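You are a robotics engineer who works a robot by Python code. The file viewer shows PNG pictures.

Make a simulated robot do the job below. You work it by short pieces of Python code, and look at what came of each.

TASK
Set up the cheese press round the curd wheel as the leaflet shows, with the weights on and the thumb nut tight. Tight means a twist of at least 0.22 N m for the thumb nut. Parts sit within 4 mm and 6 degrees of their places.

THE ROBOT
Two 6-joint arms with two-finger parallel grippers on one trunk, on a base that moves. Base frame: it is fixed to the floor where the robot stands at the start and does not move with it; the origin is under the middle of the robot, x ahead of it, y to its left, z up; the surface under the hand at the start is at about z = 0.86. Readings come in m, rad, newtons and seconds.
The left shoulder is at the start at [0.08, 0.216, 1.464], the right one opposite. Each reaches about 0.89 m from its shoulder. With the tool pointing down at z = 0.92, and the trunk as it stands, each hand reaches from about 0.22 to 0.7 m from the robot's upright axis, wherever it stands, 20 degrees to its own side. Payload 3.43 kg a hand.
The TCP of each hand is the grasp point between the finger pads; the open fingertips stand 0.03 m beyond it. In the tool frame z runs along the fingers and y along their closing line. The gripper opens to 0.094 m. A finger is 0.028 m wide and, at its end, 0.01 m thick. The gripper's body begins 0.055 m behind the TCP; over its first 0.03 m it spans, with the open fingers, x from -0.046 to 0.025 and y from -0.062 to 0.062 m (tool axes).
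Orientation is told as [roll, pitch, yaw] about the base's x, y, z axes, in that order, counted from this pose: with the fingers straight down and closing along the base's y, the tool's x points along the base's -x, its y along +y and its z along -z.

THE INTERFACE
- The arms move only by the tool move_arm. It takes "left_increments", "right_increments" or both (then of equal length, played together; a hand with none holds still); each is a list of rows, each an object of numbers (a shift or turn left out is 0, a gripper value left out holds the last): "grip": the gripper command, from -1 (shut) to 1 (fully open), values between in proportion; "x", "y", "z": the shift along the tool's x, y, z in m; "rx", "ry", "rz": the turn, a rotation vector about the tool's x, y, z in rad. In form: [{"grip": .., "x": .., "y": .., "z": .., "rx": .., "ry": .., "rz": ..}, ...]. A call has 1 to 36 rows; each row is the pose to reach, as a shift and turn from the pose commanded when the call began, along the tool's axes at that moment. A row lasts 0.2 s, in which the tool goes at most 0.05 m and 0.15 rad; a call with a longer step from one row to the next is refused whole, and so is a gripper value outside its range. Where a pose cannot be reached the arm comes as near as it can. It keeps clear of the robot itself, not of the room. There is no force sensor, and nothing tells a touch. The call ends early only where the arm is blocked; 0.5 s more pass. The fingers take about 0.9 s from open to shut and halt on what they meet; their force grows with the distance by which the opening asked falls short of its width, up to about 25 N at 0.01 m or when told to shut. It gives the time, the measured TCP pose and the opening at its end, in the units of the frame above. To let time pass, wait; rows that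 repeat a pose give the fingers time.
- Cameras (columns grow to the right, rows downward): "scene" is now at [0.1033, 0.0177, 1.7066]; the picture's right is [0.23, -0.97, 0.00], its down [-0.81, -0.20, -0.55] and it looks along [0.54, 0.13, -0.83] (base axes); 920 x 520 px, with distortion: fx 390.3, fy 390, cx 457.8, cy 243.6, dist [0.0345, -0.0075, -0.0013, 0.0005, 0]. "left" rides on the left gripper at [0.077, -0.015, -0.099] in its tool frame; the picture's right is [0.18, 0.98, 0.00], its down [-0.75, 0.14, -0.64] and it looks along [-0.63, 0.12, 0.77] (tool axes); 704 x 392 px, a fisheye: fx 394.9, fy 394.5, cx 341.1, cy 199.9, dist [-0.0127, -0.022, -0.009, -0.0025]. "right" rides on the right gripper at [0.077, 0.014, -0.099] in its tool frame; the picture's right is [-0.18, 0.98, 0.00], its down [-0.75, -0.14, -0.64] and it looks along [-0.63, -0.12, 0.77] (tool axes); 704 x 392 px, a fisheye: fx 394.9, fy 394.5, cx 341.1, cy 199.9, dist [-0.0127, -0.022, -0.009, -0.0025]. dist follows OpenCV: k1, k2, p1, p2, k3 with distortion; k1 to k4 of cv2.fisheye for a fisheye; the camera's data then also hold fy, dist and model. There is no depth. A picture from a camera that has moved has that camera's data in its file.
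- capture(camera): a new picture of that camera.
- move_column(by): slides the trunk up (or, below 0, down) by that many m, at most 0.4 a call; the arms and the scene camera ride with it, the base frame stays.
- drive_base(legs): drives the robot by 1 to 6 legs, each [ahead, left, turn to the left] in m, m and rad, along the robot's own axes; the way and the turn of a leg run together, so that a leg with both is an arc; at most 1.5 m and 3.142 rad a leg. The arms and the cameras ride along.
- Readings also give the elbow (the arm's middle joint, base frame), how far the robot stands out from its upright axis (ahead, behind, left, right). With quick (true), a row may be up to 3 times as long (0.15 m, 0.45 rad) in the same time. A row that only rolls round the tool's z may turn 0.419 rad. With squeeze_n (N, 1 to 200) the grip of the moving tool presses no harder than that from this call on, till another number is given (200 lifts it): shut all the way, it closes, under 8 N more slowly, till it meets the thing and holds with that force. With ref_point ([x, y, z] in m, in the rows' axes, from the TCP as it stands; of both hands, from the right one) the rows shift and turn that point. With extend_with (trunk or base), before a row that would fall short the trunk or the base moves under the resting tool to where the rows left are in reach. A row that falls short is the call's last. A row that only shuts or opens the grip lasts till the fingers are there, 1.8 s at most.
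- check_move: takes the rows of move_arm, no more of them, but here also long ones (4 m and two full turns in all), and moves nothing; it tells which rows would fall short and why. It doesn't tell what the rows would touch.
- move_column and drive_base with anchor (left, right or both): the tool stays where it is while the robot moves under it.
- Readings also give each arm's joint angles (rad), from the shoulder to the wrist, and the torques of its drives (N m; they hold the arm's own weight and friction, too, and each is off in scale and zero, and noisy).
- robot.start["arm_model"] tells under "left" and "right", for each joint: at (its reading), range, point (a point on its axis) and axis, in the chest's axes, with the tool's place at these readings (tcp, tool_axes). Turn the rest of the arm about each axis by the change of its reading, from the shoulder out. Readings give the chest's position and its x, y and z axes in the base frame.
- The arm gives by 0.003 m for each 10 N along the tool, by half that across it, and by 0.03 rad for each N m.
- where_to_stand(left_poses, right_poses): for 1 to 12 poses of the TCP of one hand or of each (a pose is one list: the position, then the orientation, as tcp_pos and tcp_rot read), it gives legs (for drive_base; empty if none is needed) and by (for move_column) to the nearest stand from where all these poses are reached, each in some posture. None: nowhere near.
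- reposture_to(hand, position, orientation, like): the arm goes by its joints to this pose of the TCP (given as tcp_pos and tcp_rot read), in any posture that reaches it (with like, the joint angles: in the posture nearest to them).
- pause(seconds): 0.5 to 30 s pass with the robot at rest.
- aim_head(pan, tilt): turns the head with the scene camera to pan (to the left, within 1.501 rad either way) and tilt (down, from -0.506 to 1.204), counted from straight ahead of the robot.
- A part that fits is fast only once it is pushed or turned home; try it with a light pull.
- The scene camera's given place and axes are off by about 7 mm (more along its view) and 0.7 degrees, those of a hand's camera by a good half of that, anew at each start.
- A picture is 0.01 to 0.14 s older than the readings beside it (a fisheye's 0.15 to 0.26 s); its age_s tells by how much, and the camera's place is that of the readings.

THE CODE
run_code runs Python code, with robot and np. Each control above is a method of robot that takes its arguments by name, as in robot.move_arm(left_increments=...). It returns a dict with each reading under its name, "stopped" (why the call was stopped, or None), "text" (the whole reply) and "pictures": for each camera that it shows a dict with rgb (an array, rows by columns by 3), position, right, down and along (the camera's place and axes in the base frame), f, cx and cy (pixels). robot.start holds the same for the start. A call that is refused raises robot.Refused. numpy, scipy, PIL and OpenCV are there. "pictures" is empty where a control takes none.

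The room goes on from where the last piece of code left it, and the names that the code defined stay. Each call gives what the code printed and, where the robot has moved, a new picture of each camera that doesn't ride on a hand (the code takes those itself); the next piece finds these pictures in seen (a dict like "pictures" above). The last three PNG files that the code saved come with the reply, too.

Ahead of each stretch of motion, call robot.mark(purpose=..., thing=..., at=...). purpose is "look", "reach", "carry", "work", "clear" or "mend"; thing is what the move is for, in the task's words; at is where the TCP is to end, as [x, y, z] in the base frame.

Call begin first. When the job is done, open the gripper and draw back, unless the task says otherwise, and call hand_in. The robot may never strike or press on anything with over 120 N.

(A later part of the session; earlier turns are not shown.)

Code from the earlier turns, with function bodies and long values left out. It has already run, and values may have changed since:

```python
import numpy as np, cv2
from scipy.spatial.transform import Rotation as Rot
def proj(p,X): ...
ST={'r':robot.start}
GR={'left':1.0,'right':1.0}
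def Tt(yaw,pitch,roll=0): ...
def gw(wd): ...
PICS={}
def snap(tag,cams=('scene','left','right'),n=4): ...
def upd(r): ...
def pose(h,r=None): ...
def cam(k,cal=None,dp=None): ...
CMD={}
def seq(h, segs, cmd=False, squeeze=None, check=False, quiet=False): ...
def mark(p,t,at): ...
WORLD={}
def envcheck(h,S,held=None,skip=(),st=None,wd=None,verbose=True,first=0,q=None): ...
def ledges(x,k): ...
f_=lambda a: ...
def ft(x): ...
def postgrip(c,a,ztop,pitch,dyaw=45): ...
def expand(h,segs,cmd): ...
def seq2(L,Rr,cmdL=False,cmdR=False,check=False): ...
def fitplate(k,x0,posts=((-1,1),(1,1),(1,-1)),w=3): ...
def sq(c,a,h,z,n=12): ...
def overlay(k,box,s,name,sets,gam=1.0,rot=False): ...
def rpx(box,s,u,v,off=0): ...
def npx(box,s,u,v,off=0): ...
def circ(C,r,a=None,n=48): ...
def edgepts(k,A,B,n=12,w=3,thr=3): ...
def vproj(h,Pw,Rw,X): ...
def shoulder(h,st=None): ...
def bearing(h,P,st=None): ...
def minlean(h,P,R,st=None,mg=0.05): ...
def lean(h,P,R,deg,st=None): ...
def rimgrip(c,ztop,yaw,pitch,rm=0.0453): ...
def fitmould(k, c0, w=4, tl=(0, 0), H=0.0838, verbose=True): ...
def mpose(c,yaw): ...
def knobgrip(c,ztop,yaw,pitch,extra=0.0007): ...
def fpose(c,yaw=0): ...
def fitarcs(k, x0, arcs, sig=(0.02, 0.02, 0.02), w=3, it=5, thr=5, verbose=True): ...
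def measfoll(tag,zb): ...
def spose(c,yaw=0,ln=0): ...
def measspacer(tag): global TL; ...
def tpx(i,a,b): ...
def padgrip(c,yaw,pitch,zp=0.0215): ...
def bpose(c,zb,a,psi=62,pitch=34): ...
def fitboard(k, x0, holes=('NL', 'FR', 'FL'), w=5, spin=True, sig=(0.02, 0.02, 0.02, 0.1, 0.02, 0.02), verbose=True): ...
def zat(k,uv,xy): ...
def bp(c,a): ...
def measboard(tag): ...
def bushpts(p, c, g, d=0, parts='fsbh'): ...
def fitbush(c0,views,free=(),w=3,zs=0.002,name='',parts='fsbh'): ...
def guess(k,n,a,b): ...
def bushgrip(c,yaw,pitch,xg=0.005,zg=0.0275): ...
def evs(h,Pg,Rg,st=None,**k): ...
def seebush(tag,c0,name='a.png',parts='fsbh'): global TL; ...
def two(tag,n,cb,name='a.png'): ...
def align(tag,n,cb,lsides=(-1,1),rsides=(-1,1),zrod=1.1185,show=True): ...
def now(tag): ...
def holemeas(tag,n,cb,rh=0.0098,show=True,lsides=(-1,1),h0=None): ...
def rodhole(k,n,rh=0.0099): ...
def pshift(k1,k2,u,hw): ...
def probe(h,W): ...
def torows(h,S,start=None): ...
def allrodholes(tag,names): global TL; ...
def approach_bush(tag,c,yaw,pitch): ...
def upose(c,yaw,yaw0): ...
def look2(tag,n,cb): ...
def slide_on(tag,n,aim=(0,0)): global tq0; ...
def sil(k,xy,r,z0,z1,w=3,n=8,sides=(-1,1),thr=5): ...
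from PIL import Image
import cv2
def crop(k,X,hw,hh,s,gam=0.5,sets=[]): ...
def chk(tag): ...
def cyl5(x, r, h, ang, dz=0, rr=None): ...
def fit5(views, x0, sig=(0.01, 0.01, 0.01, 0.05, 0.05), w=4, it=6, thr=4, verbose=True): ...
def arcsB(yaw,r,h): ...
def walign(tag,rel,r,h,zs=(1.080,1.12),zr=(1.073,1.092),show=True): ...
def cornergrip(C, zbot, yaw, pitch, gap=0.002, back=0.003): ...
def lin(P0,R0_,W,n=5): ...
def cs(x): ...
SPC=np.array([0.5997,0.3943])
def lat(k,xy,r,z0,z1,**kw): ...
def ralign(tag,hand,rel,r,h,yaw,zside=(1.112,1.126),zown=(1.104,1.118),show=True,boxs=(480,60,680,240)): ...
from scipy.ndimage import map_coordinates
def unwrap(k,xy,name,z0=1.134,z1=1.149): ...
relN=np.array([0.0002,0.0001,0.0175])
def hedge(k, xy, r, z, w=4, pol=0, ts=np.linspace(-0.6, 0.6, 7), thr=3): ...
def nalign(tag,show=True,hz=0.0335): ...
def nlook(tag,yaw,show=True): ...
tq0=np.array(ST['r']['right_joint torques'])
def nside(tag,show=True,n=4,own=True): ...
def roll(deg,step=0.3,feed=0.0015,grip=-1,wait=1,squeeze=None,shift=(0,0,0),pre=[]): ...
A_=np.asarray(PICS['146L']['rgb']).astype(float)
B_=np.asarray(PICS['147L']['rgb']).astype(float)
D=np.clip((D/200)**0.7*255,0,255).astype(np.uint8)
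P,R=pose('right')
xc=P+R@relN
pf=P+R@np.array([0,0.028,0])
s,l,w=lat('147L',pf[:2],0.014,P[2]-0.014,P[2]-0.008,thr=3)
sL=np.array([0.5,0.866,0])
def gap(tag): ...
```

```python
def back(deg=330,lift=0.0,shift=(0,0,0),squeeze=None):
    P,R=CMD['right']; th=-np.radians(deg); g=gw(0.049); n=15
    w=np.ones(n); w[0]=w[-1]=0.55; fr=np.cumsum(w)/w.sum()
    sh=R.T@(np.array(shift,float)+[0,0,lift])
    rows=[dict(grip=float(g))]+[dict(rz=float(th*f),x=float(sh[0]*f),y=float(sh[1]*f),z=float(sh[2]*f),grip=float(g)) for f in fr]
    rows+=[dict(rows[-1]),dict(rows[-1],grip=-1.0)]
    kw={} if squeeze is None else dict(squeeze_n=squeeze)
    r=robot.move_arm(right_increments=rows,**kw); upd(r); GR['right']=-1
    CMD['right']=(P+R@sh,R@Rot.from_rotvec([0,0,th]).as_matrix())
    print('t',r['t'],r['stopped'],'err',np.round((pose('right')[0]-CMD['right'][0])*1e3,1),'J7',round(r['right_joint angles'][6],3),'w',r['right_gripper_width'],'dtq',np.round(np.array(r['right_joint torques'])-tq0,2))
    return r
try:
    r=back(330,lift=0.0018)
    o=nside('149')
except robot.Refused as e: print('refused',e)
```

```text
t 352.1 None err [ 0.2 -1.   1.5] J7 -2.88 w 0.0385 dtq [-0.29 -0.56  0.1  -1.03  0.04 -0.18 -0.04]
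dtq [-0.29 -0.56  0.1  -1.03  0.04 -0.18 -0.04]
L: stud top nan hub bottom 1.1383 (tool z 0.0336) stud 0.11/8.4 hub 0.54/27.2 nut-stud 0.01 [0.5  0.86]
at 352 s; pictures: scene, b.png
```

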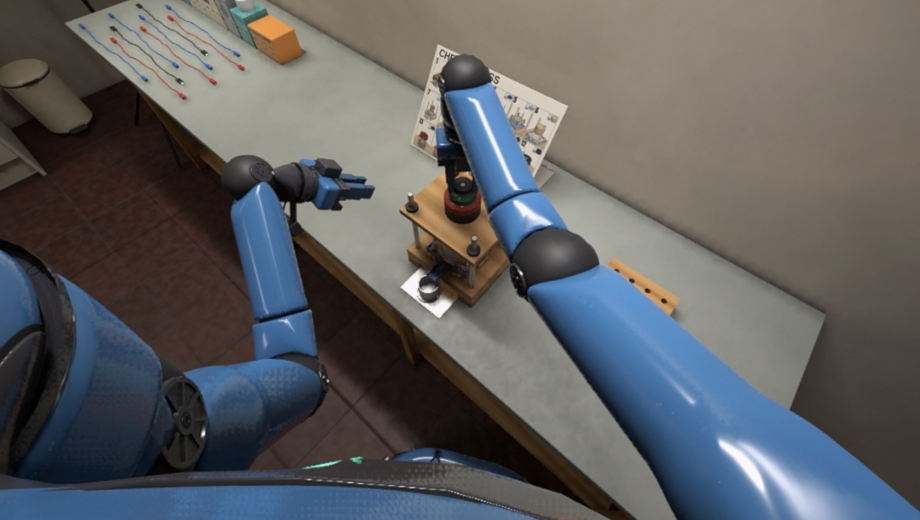

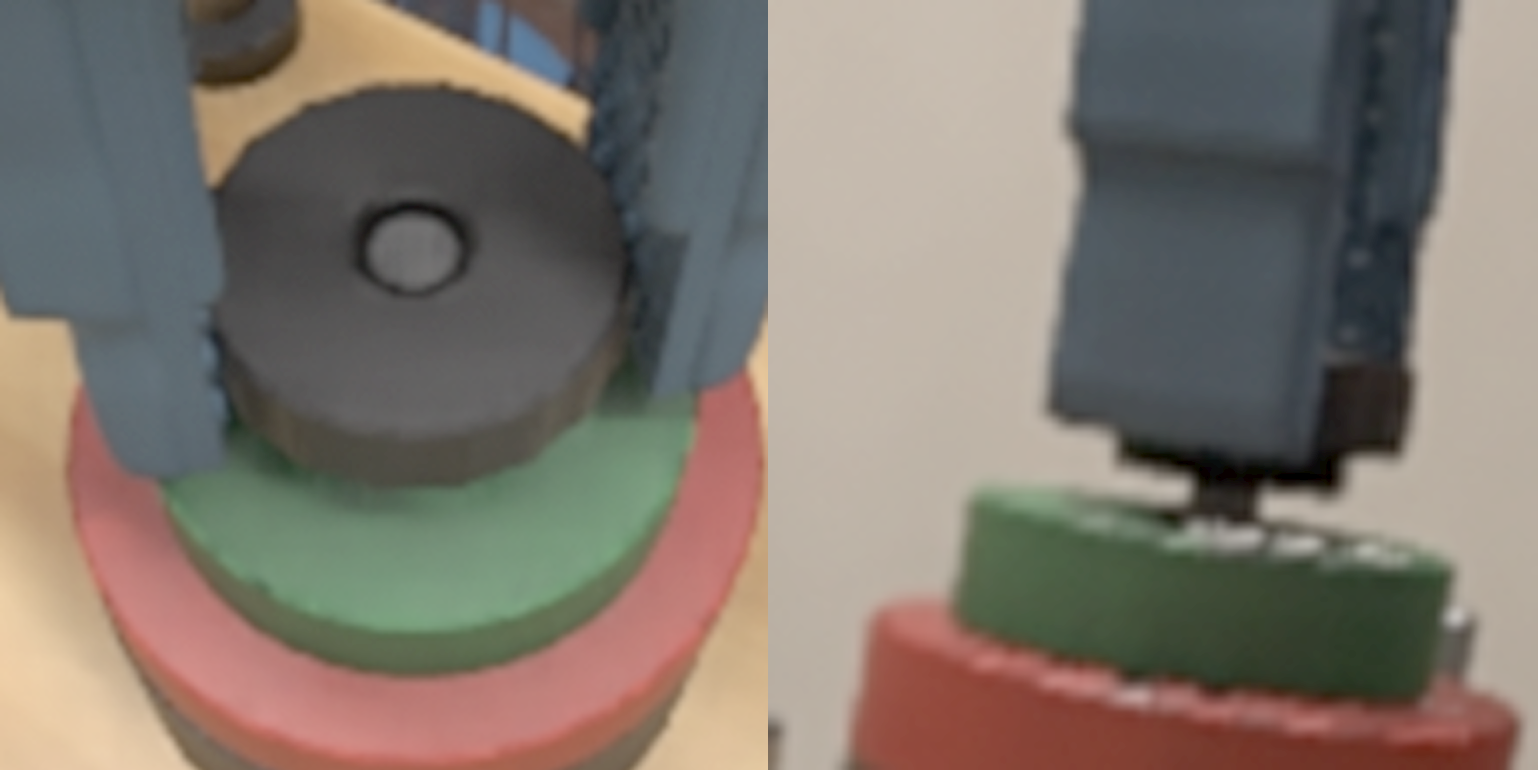

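```python
r=roll(330,step=0.4)
o=nside('150')
def nz(tag):
    # height of the nut's disc top and bottom and of the green weight, from the side picture
    k=tag+'L'; p=cam(k); s,l,w=lat(k,SPC,0.029,1.120,1.129,thr=3); c=SPC+s*l
    g=np.asarray(PICS[k]['rgb'],float); zs=np.arange(1.126,1.146,0.0001); out=[]
    for t in (-0.0095,0.0095):
        uv=proj(p,np.array([np.r_[c+s*t,z] for z in zs])); v=map_coordinates(g[:,:,0],[uv[:,1],uv[:,0]],order=1); out.append(v)
    v=np.mean(out,0); print('green lat %.2f'%(l*1e3),' '.join('%d'%x for x in v[::5]))
    return zs,v
for t in ('146','148','149','150'): nz(t)
```

```text
t 355.7 None 17 rows err [ 0.2 -0.8  2.5] rot [-4.  1.  0.] J7 2.88 w 0.0385 dtq [-0.43 -0.82  0.14 -1.02  0.06 -0.16  0.03]
dtq [-0.43 -0.82  0.14 -1.02  0.06 -0.16  0.03]
L: stud top nan hub bottom 1.1372 (tool z 0.0343) stud -0.01/8.4 hub 0.53/27.2 nut-stud 0.47 [0.5  0.86]
green lat -1.70 24 24 24 24 24 25 29 34 40 47 53 61 64 70 60 65 83 112 134 144 149 149 144 132 111 84 56 31 15 9 8 11 14 15 16 17 18 19 21 22 23
green lat -1.47 26 26 26 26 26 26 27 30 34 42 53 65 75 78 75 65 71 93 123 144 150 140 119 91 61 35 18 9 9 13 19 22 23 23 25 26 27 27 27 28 28
green lat -1.18 24 25 25 25 24 24 24 26 29 36 48 60 74 81 83 71 72 89 119 141 149 143 125 98 69 41 20 6 3 4 7 10 13 15 16 18 19 19 20 20 20
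green lat 0.04 26 26 26 26 26 26 25 28 33 43 53 66 76 77 68 60 68 87 106 111 103 79 52 26 10 2 2 5 8 11 14 18 21 22 22 21 21 21 21 21 21
at 356 s; pictures: scene, b.png
```

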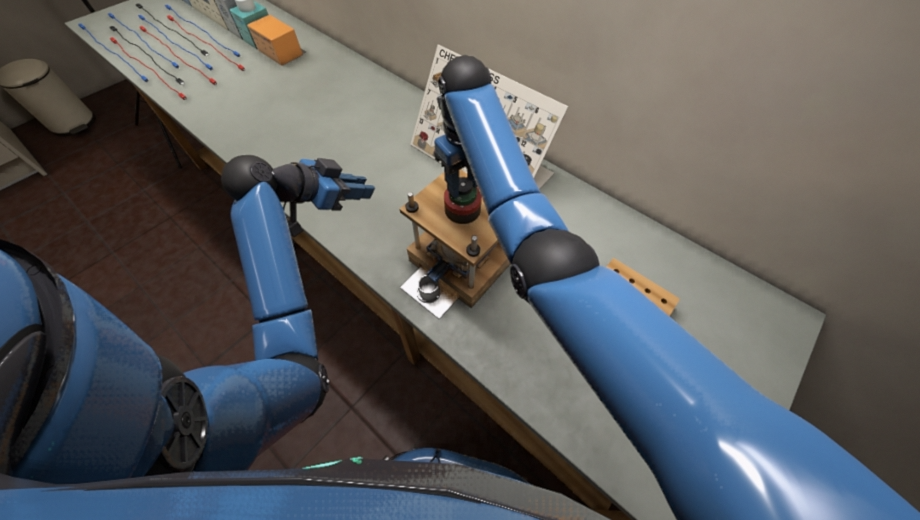

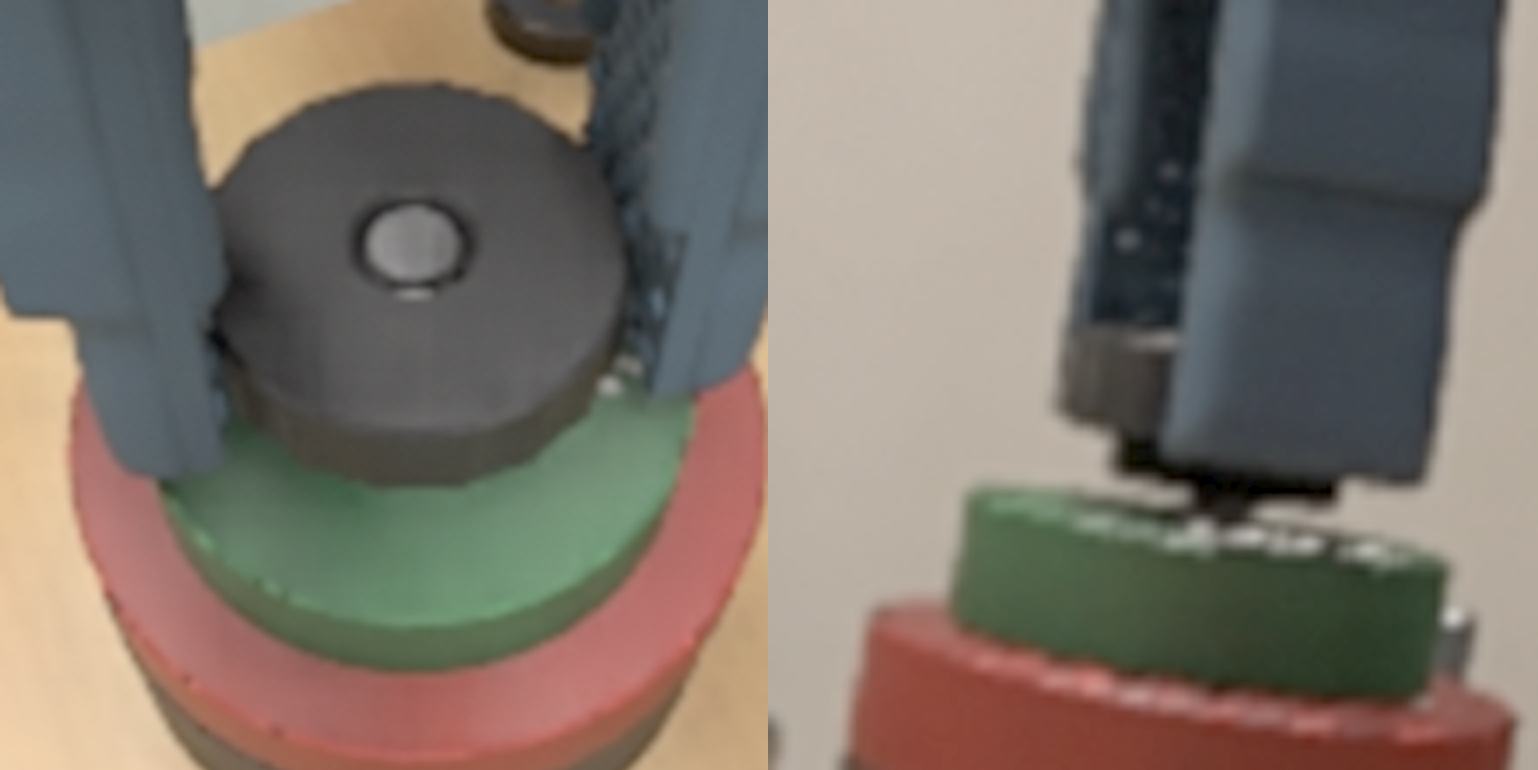

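```python
r=back(330); r=roll(330,step=0.41,feed=0.00125)
o=nside('151'); nz('151');
```

```text
t 361.4 None err [ 0.4 -0.3  2.1] J7 -2.88 w 0.0385 dtq [ 0.29  0.13  0.25 -0.58  0.07  0.22 -0.02]
t 364.8 None 16 rows err [-0.9 -1.7  1.7] rot [-4. -3.  0.] J7 2.882 w 0.0385 dtq [-0.43 -0.55  0.06 -0.7   0.33 -0.03  0.03]
dtq [-0.43 -0.55  0.06 -0.7   0.33 -0.03  0.03]
L: stud top nan hub bottom 1.1338 (tool z 0.0358) stud -0.47/8.4 hub 2.38/26.2 nut-stud 1.36 [0.5  0.86]
green lat -0.93 24 25 25 24 25 25 25 27 31 38 50 62 73 76 72 53 33 16 10 6 4 3 3 3 6 9 12 15 17 19 20 20 21 21 20 20 20 20 20 20 20
at 365 s; pictures: scene, b.png
```

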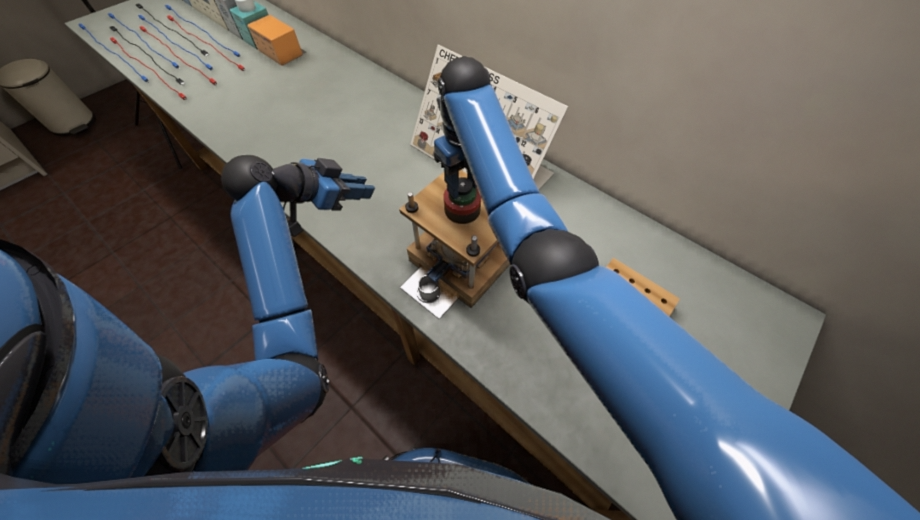

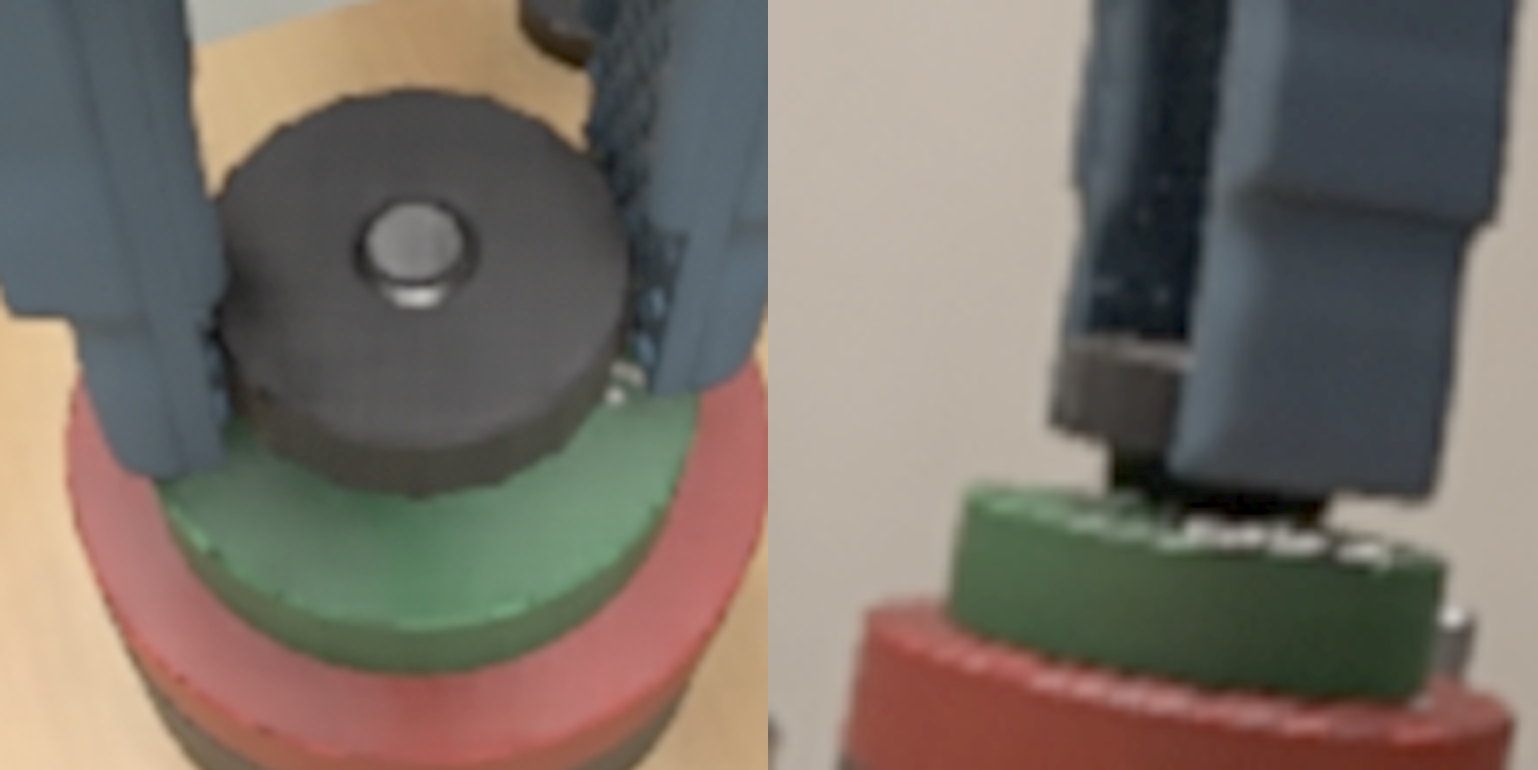

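```python
r=back(330,squeeze=8); snap('152a',('right',)); r=roll(330,step=0.41,feed=0.0015)
o=nside('152'); nz('152');
ims=[overlay(k,(275,100,425,215),5,None,[],rot=True,gam=0.5) for k in ('152aR','152R')]
Image.fromarray(np.hstack(ims)).save('a.png')
```

```text
t 370.4 None err [-0.9 -1.5  1.4] J7 -2.885 w 0.0384 dtq [-0.09 -1.04  0.1  -0.49  0.05 -0.19  0.01]
t 373.9 None 16 rows err [ 0.7 -1.2  1.8] rot [-0. -3.  5.] J7 2.883 w 0.0384 dtq [ 0.16 -0.55  0.3  -0.41  0.12  0.12  0.02]
dtq [ 0.16 -0.55  0.3  -0.41  0.12  0.12  0.02]
L: stud top nan hub bottom 1.1338 (tool z 0.0344) stud 0.28/7.2 hub 0.14/27.0 nut-stud -0.41 [0.5  0.86]
green lat -1.32 22 22 23 23 23 23 24 27 31 37 48 61 73 78 75 53 30 11 4 2 3 7 13 18 22 26 28 29 30 29 28 28 28 28 28 29 29 29 28 28 28
at 374 s; pictures: scene, b.png, a.png
```

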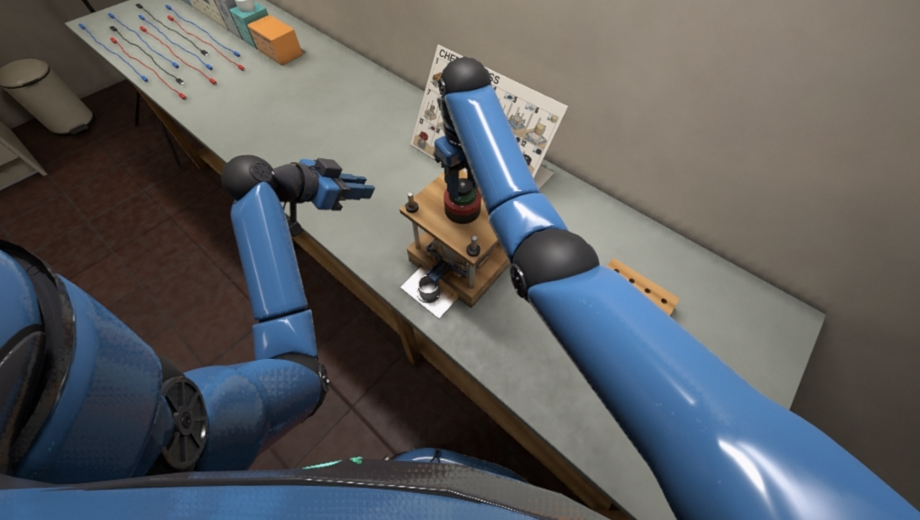

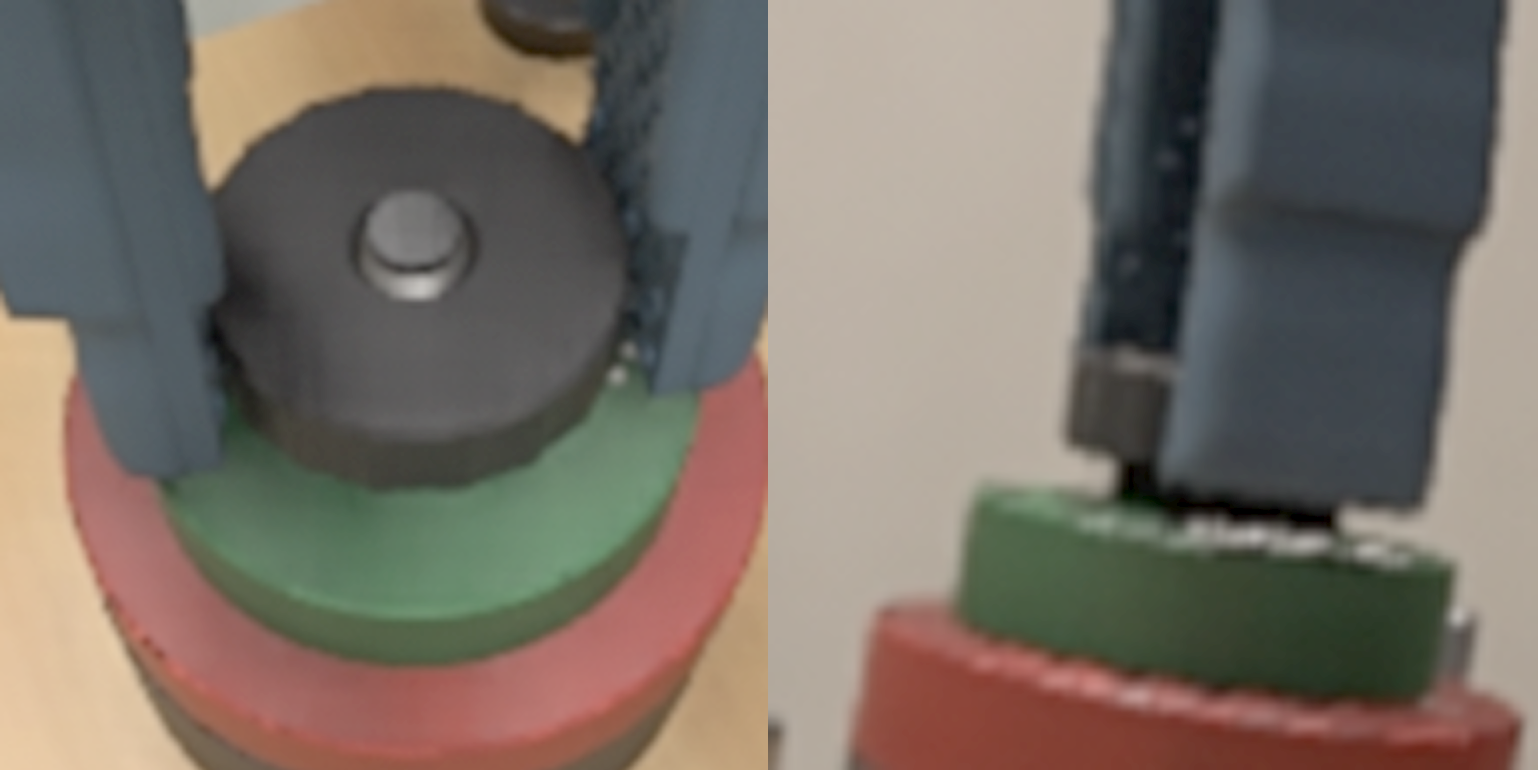

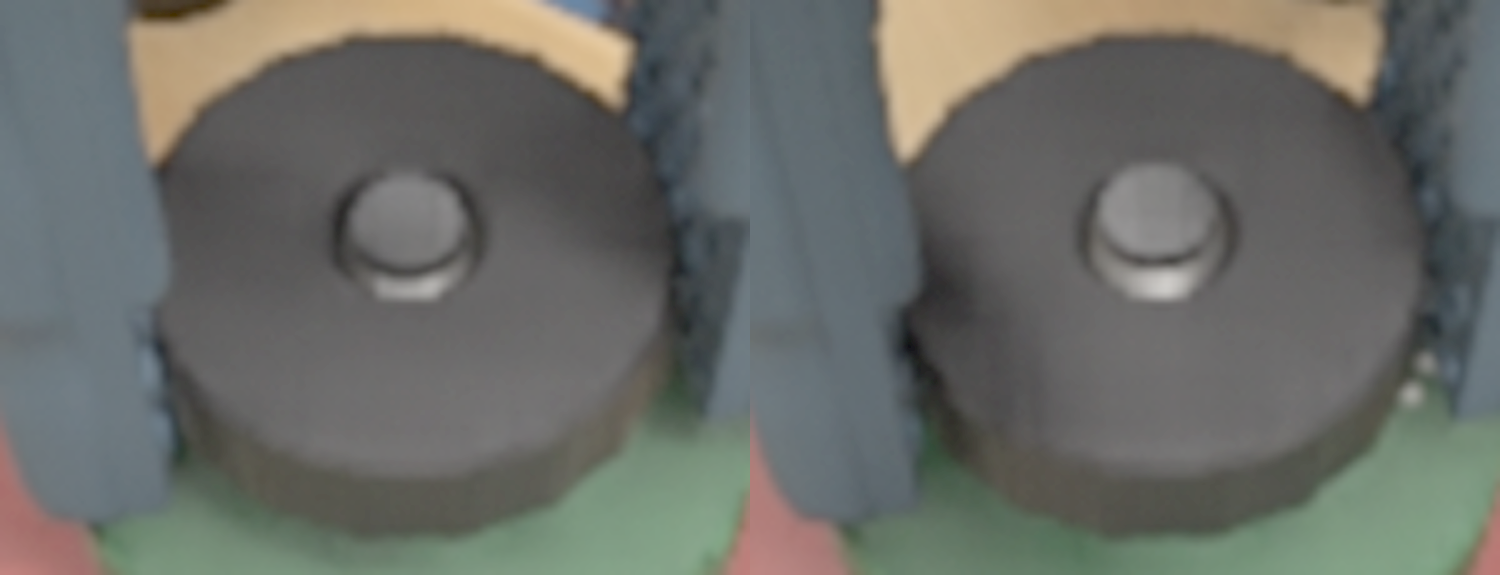

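```python
r=back(330,lift=0.0005); snap('153a',('right',))
t7=[r['right_joint torques'][6]]; turned=0
while turned<329:
    r=roll(55,step=0.33,feed=0.0015,wait=0); turned+=55; t7.append(r['right_joint torques'][6])
    if t7[-1]-tq0[6]>0.11: break
print(turned,t7)
o=nside('153')
ims=[overlay(k,(275,100,425,215),5,None,[],rot=True,gam=0.5) for k in ('153aR','153R')]
Image.fromarray(np.hstack(ims)).save('a.png')
```

```text
t 379.5 None err [ 0.1 -0.7  1. ] J7 -2.883 w 0.0384 dtq [ 0.18  0.86  0.23  0.17  0.08  0.11 -0.06]
t 380.9 None 3 rows err [-0.2 -2.1  1.1] rot [-1.  1. -1.] J7 -1.922 w 0.0384 dtq [-0.24  1.59  0.24  0.99  0.09 -0.37 -0.08]
t 382.5 None 3 rows err [-0.2 -0.7  0.9] rot [-1. -1. -1.] J7 -0.962 w 0.0384 dtq [-0.28  3.17  0.1   1.89 -0.01 -0.18 -0.03]
t 383.8 None 3 rows err [ 0.4 -1.3  2.3] rot [-0.  1. -2.] J7 -0.003 w 0.0394 dtq [ 0.04  1.4   0.3   1.1   0.07 -0.04  0.11]
t 385.5 None 3 rows err [-0.4 -0.3  4.4] rot [ 0.  1. -1.] J7 0.958 w 0.0388 dtq [ 0.21 -1.08  0.41 -0.94 -0.01  0.25  0.17]
220 [-0.09, -0.11, -0.06, 0.08, 0.14]
dtq [ 0.21 -1.08  0.41 -0.94 -0.01  0.25  0.17]
L: stud top 1.1515 hub bottom 1.1361 (tool z 0.0344) stud nan/nan hub 0.48/27.6 nut-stud nan [0.5  0.86]
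at 386 s; pictures: scene, b.png, a.png
```

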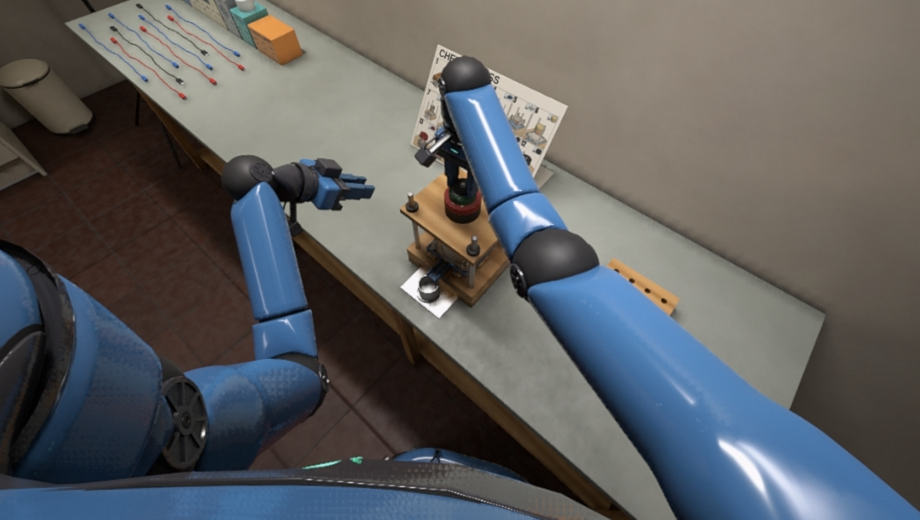

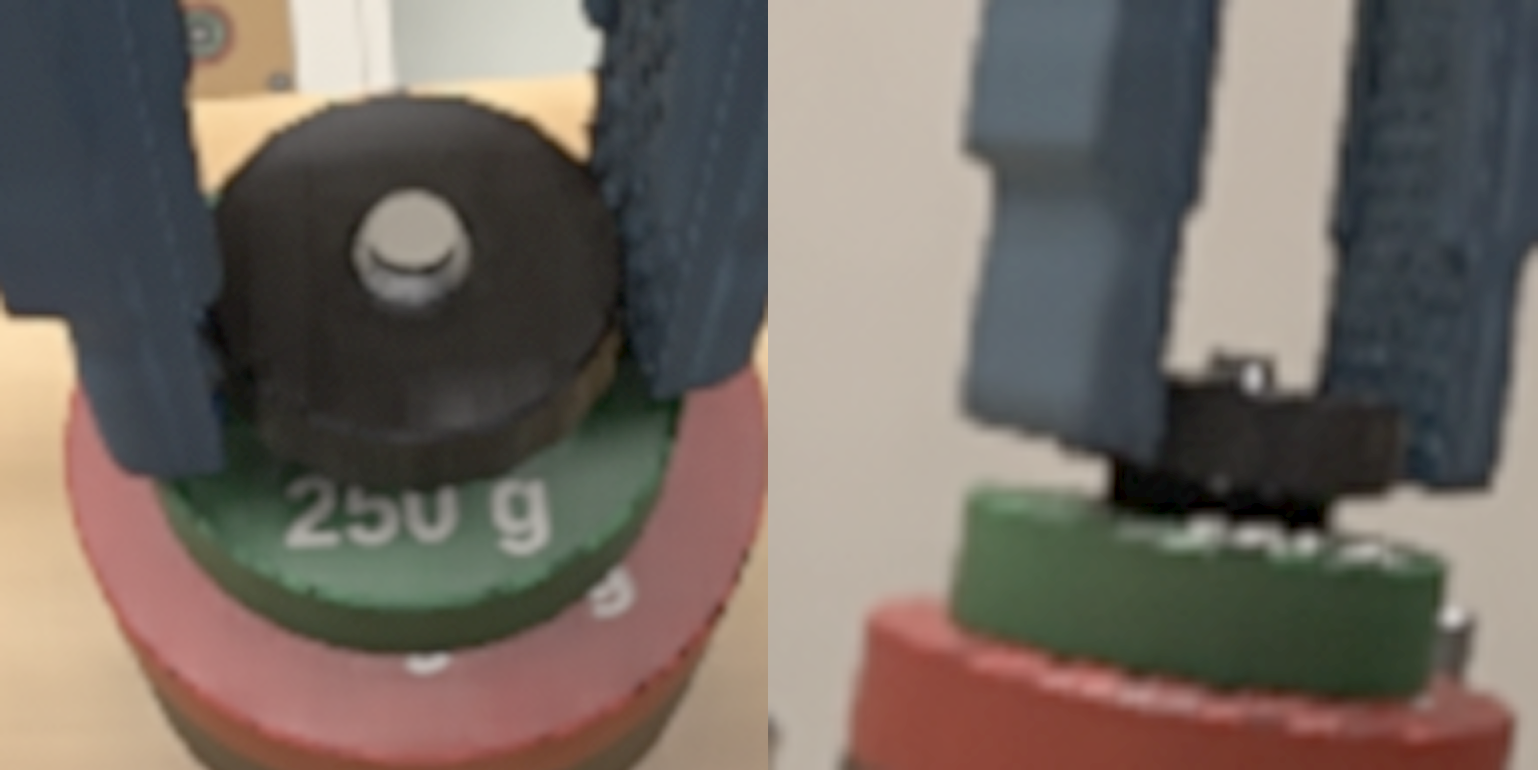

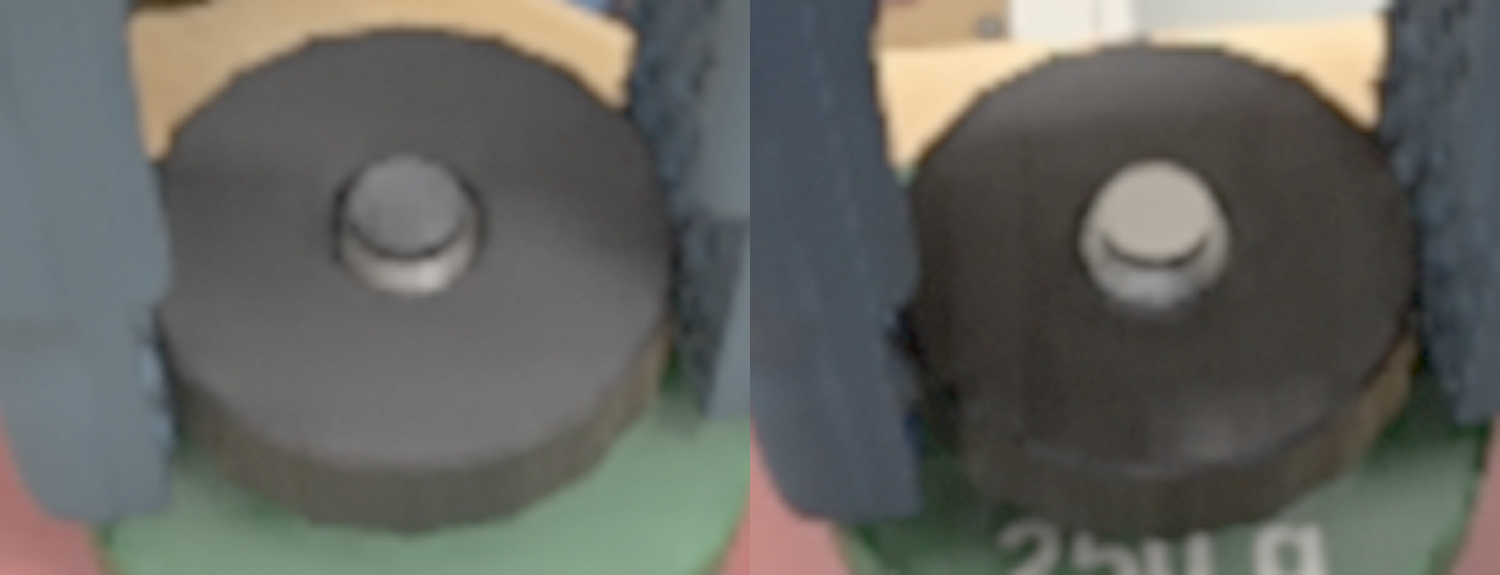

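```python
snap('154a',('left','right'))
r=robot.move_arm(right_increments=[dict(grip=-1.0)],squeeze_n=18); upd(r); print(r['t'],r['right_gripper_width'],r['right_joint torques'])
log=[]
for i in range(4):
    r=roll(10,step=0.09,feed=0.0,wait=0,shift=(0,0,0.0002)); log.append((r['right_joint torques'][6]-tq0[6],r['right_gripper_width']))
    snap('154_%d'%i,('right',),n=3)
    if log[-1][0]>0.36: break
print(np.round(log,4))
ims=[overlay(k,(275,85,425,215),4,None,[],rot=True,gam=0.45) for k in ['154aR']+['154_%dR'%j for j in range(i+1)]]
while len(ims)<6: ims.append(np.zeros_like(ims[0]))
Image.fromarray(np.vstack([np.hstack(ims[:3]),np.hstack(ims[3:6])])).save('a.png')
```

```text
386.0 0.0384 [0.21, 20.39, -0.33, 5.66, -0.01, 0.2, -0.02]
t 386.8 None 2 rows err [ 0.9 -2.9  3.5] rot [ 1. -1. -9.] J7 1.124 w 0.0389 dtq [ 0.14 -1.4   0.38 -1.12 -0.08  0.13  0.34]
t 387.7 None 2 rows err [ 1.7 -0.6  3. ] rot [-0. -1. -6.] J7 1.304 w 0.0392 dtq [ 0.18 -1.36  0.17 -1.29 -0.04  0.19  0.24]
t 388.6 None 2 rows err [-0.2 -0.6  2.6] rot [ 0. -5. -4.] J7 1.478 w 0.0387 dtq [ 0.41 -0.81  0.26 -0.63  0.    0.04  0.08]
t 389.4 None 2 rows err [ 0.1 -0.4  1.7] rot [  1.  -3. -12.] J7 1.644 w 0.0381 dtq [ 0.41 -0.07  0.05 -0.39  0.    0.09  0.41]
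[[0.34   0.0389]
 [0.24   0.0392]
 [0.08   0.0387]
 [0.41   0.0381]]
at 389 s; pictures: scene, a.png
```

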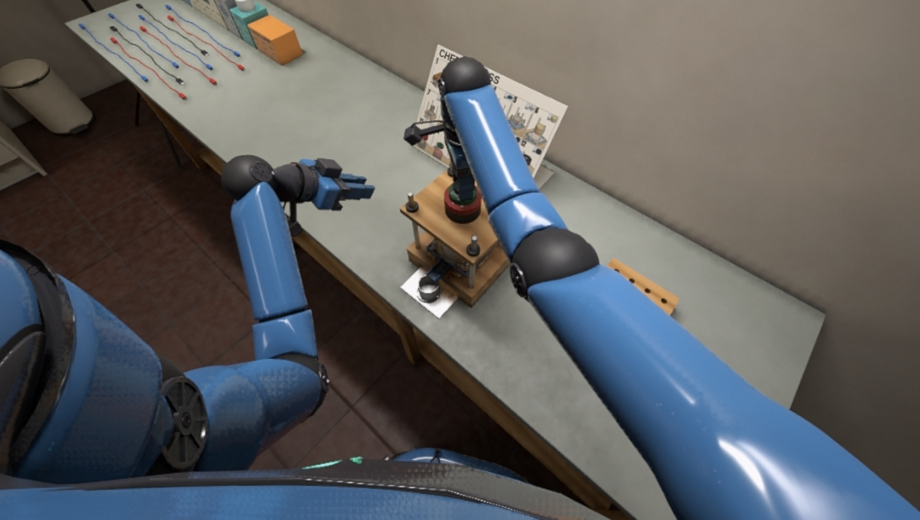

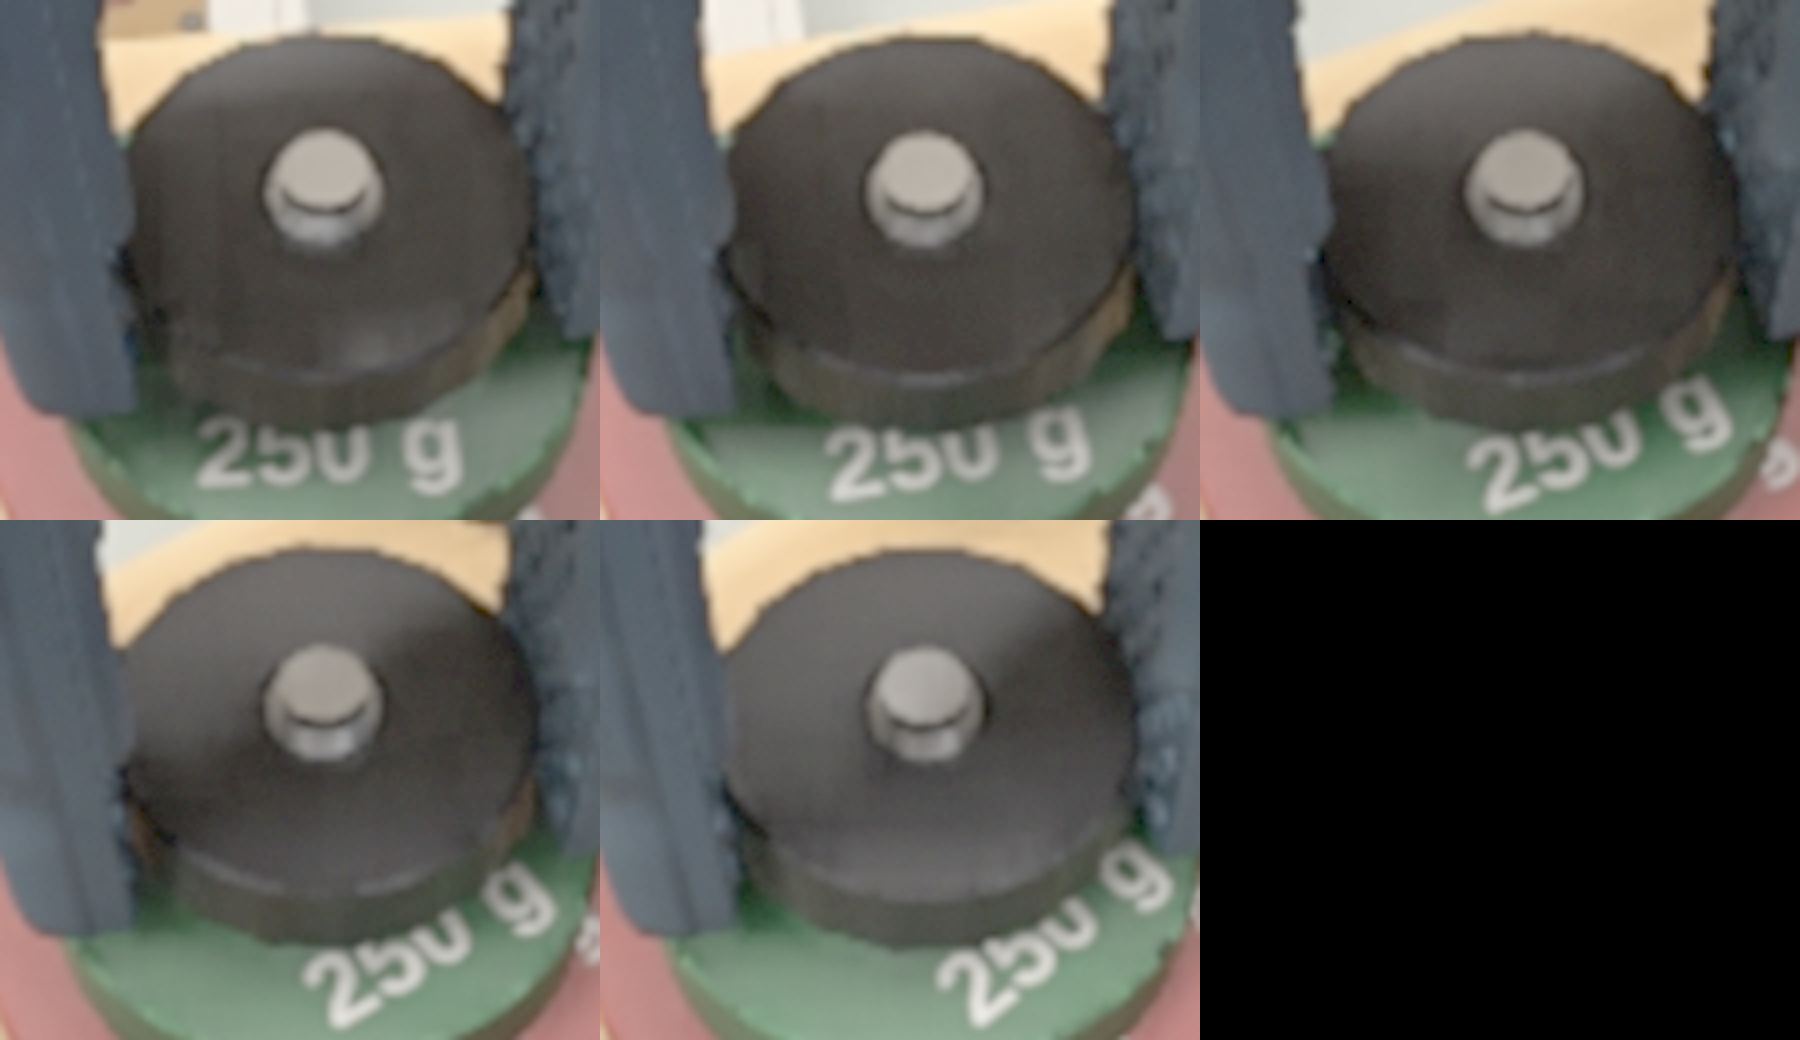

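```python
PR,RR=CMD['right']; PL,RL=CMD['left']
yaw0=np.degrees(np.arctan2(-RR[1,0],-RR[0,0])); print(yaw0,PR,PL)
WORLD['nutON']=('c',(0.5997,0.394,1.149,0.0203,1.132))
PeR,ReR=np.array([0.56,0.10,1.10]),Tt(62,36)
segR=[('p',[(PR+[0,0,0.035],RR,gw(0.065)),(np.array([0.612,0.36,1.215]),Tt(yaw0+14,3),0.7),(np.array([0.63,0.26,1.20]),Tt(25,20),1.0),(PeR,ReR,1.0)],dict(v=0.035,wv=0.13,blend=0.03)),('w',2)]
PeL,ReL=np.array([0.385,0.575,1.10]),Tt(-12,40)
segL=[('w',3),('p',[(PeL,ReL,1.0)],dict(v=0.02,wv=0.1)),('w',2)]
GR['right']=gw(0.06)
SR=seq('right',segR,cmd=True,check=True); envcheck('right',SR)
SL=seq('left',segL,cmd=True,check=True); envcheck('left',SL)
print(evs('right',PeR,ReR),evs('left',PeL,ReL))
```

```text
-35.000000000000014 [0.5994 0.3948 1.1669] [0.4539 0.5513 1.1491]
19 rows: right hand would fall short: row 4, 5, 6, 7, 8, 9 (row 4: joint 5 at its end (1 is at the shoulder); short by 0.006 m and 0.035 rad; another posture of the arm reaches the last pose; with extend_with the robot looks for a place from which the rows are in reach)
clearance 13 29 31 31! 30! 30! 31! 38! 49! 61 64 60 70 86 104 124 135 135 135 min 12.8 ('nutON:fing/held', 0)
11 rows: every row is in reach
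clearance 65 65 65 68 78 83 92 103 109 109 109 min 64.8 ('rNL:fing/held', 0)
0.31/135(J2 -0.15,y6,J4 2.25) 0.24/108(J2 0.22,y37,J4 1.78)
at 389 s; pictures: scene
```

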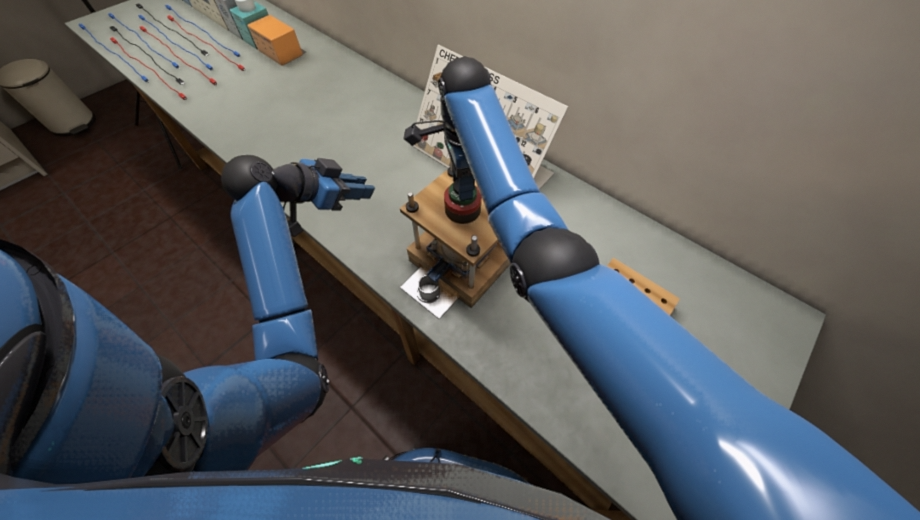

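```python
PeR,ReR=np.array([0.60,0.10,1.10]),Tt(66,36)
segR=[('p',[(PR+[0,0,0.036],RR,gw(0.065)),(np.array([0.68,0.34,1.207]),Tt(0,5),0.7),(np.array([0.70,0.22,1.17]),Tt(36,24),1.0),(PeR,ReR,1.0)],dict(v=0.035,wv=0.13,blend=0.02)),('w',2)]
SR=seq('right',segR,cmd=True,check=True); c=envcheck('right',SR); GR['right']=-1
```

```text
20 rows: every row is in reach
clearance 13 28 29 34 43 53 55 55 41 33 29 37 48 75 91 110 129 139 139 139 min 12.7 ('nutON:fing/held', 0)
at 389 s; pictures: scene
```

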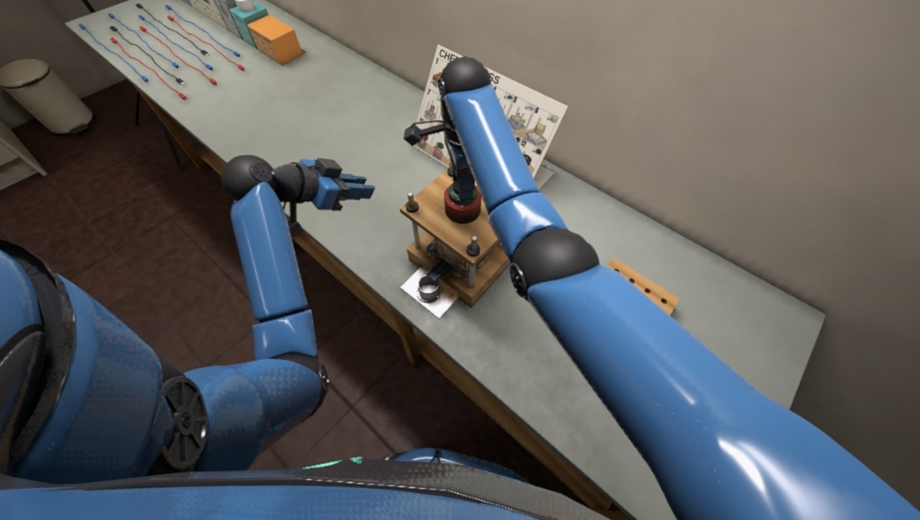

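```python
mark('clear','thumb nut',PeR)
seq('right',[('g',gw(0.06)),('w',1)],cmd=True)
snap('155',('left','right'),n=6); print(np.round(np.array(ST['r']['right_joint torques'])-tq0,2))
a=overlay('155L',(100,110,210,220),7,None,[],rot=True,gam=0.55); b=overlay('155R',(255,37,447,230),4,None,[],rot=True,gam=0.6)[:770]
Image.fromarray(np.hstack([a,b])).save('c.png')
seq2(segL,segR,cmdL=True,cmdR=True)
snap('156',n=8)
overlay('156L',(0,0,450,330),3,'a.png',[],rot=True,gam=0.7); overlay('156R',(200,0,560,330),3,'b.png',[],rot=True,gam=0.7);
```

```text
right 2 rows t 390.3 at [0.6013 0.3949 1.1688] err mm [1.9 0.2 2. ] rot mrad [-2.4 -1.6  4. ] w 0.0605 tq [-0.14, 22.67, -0.24, 7.16, 0.03, -0.01, 0.01] chest z 1.5017
[-0.03 -0.14  0.29  0.24  0.09 -0.04  0.04]
left 20 rows t 394.5 at [0.3857 0.5734 1.1014] err mm [ 0.7 -1.6  1.4] rot mrad [-1.8 -0.4 -4.6] w 0.0939 tq [0.28, 12.21, 0.29, 7.25, 0.69, 0.37, -0.01]
right 20 rows t 394.5 at [0.602  0.0998 1.1007] err mm [ 2.  -0.2  0.7] rot mrad [-0.1  1.   3.6] w 0.0932 tq [-0.16, 7.56, -0.06, 7.08, 0.29, 0.62, 0.01]
at 395 s; pictures: scene, c.png, a.png, b.png
```

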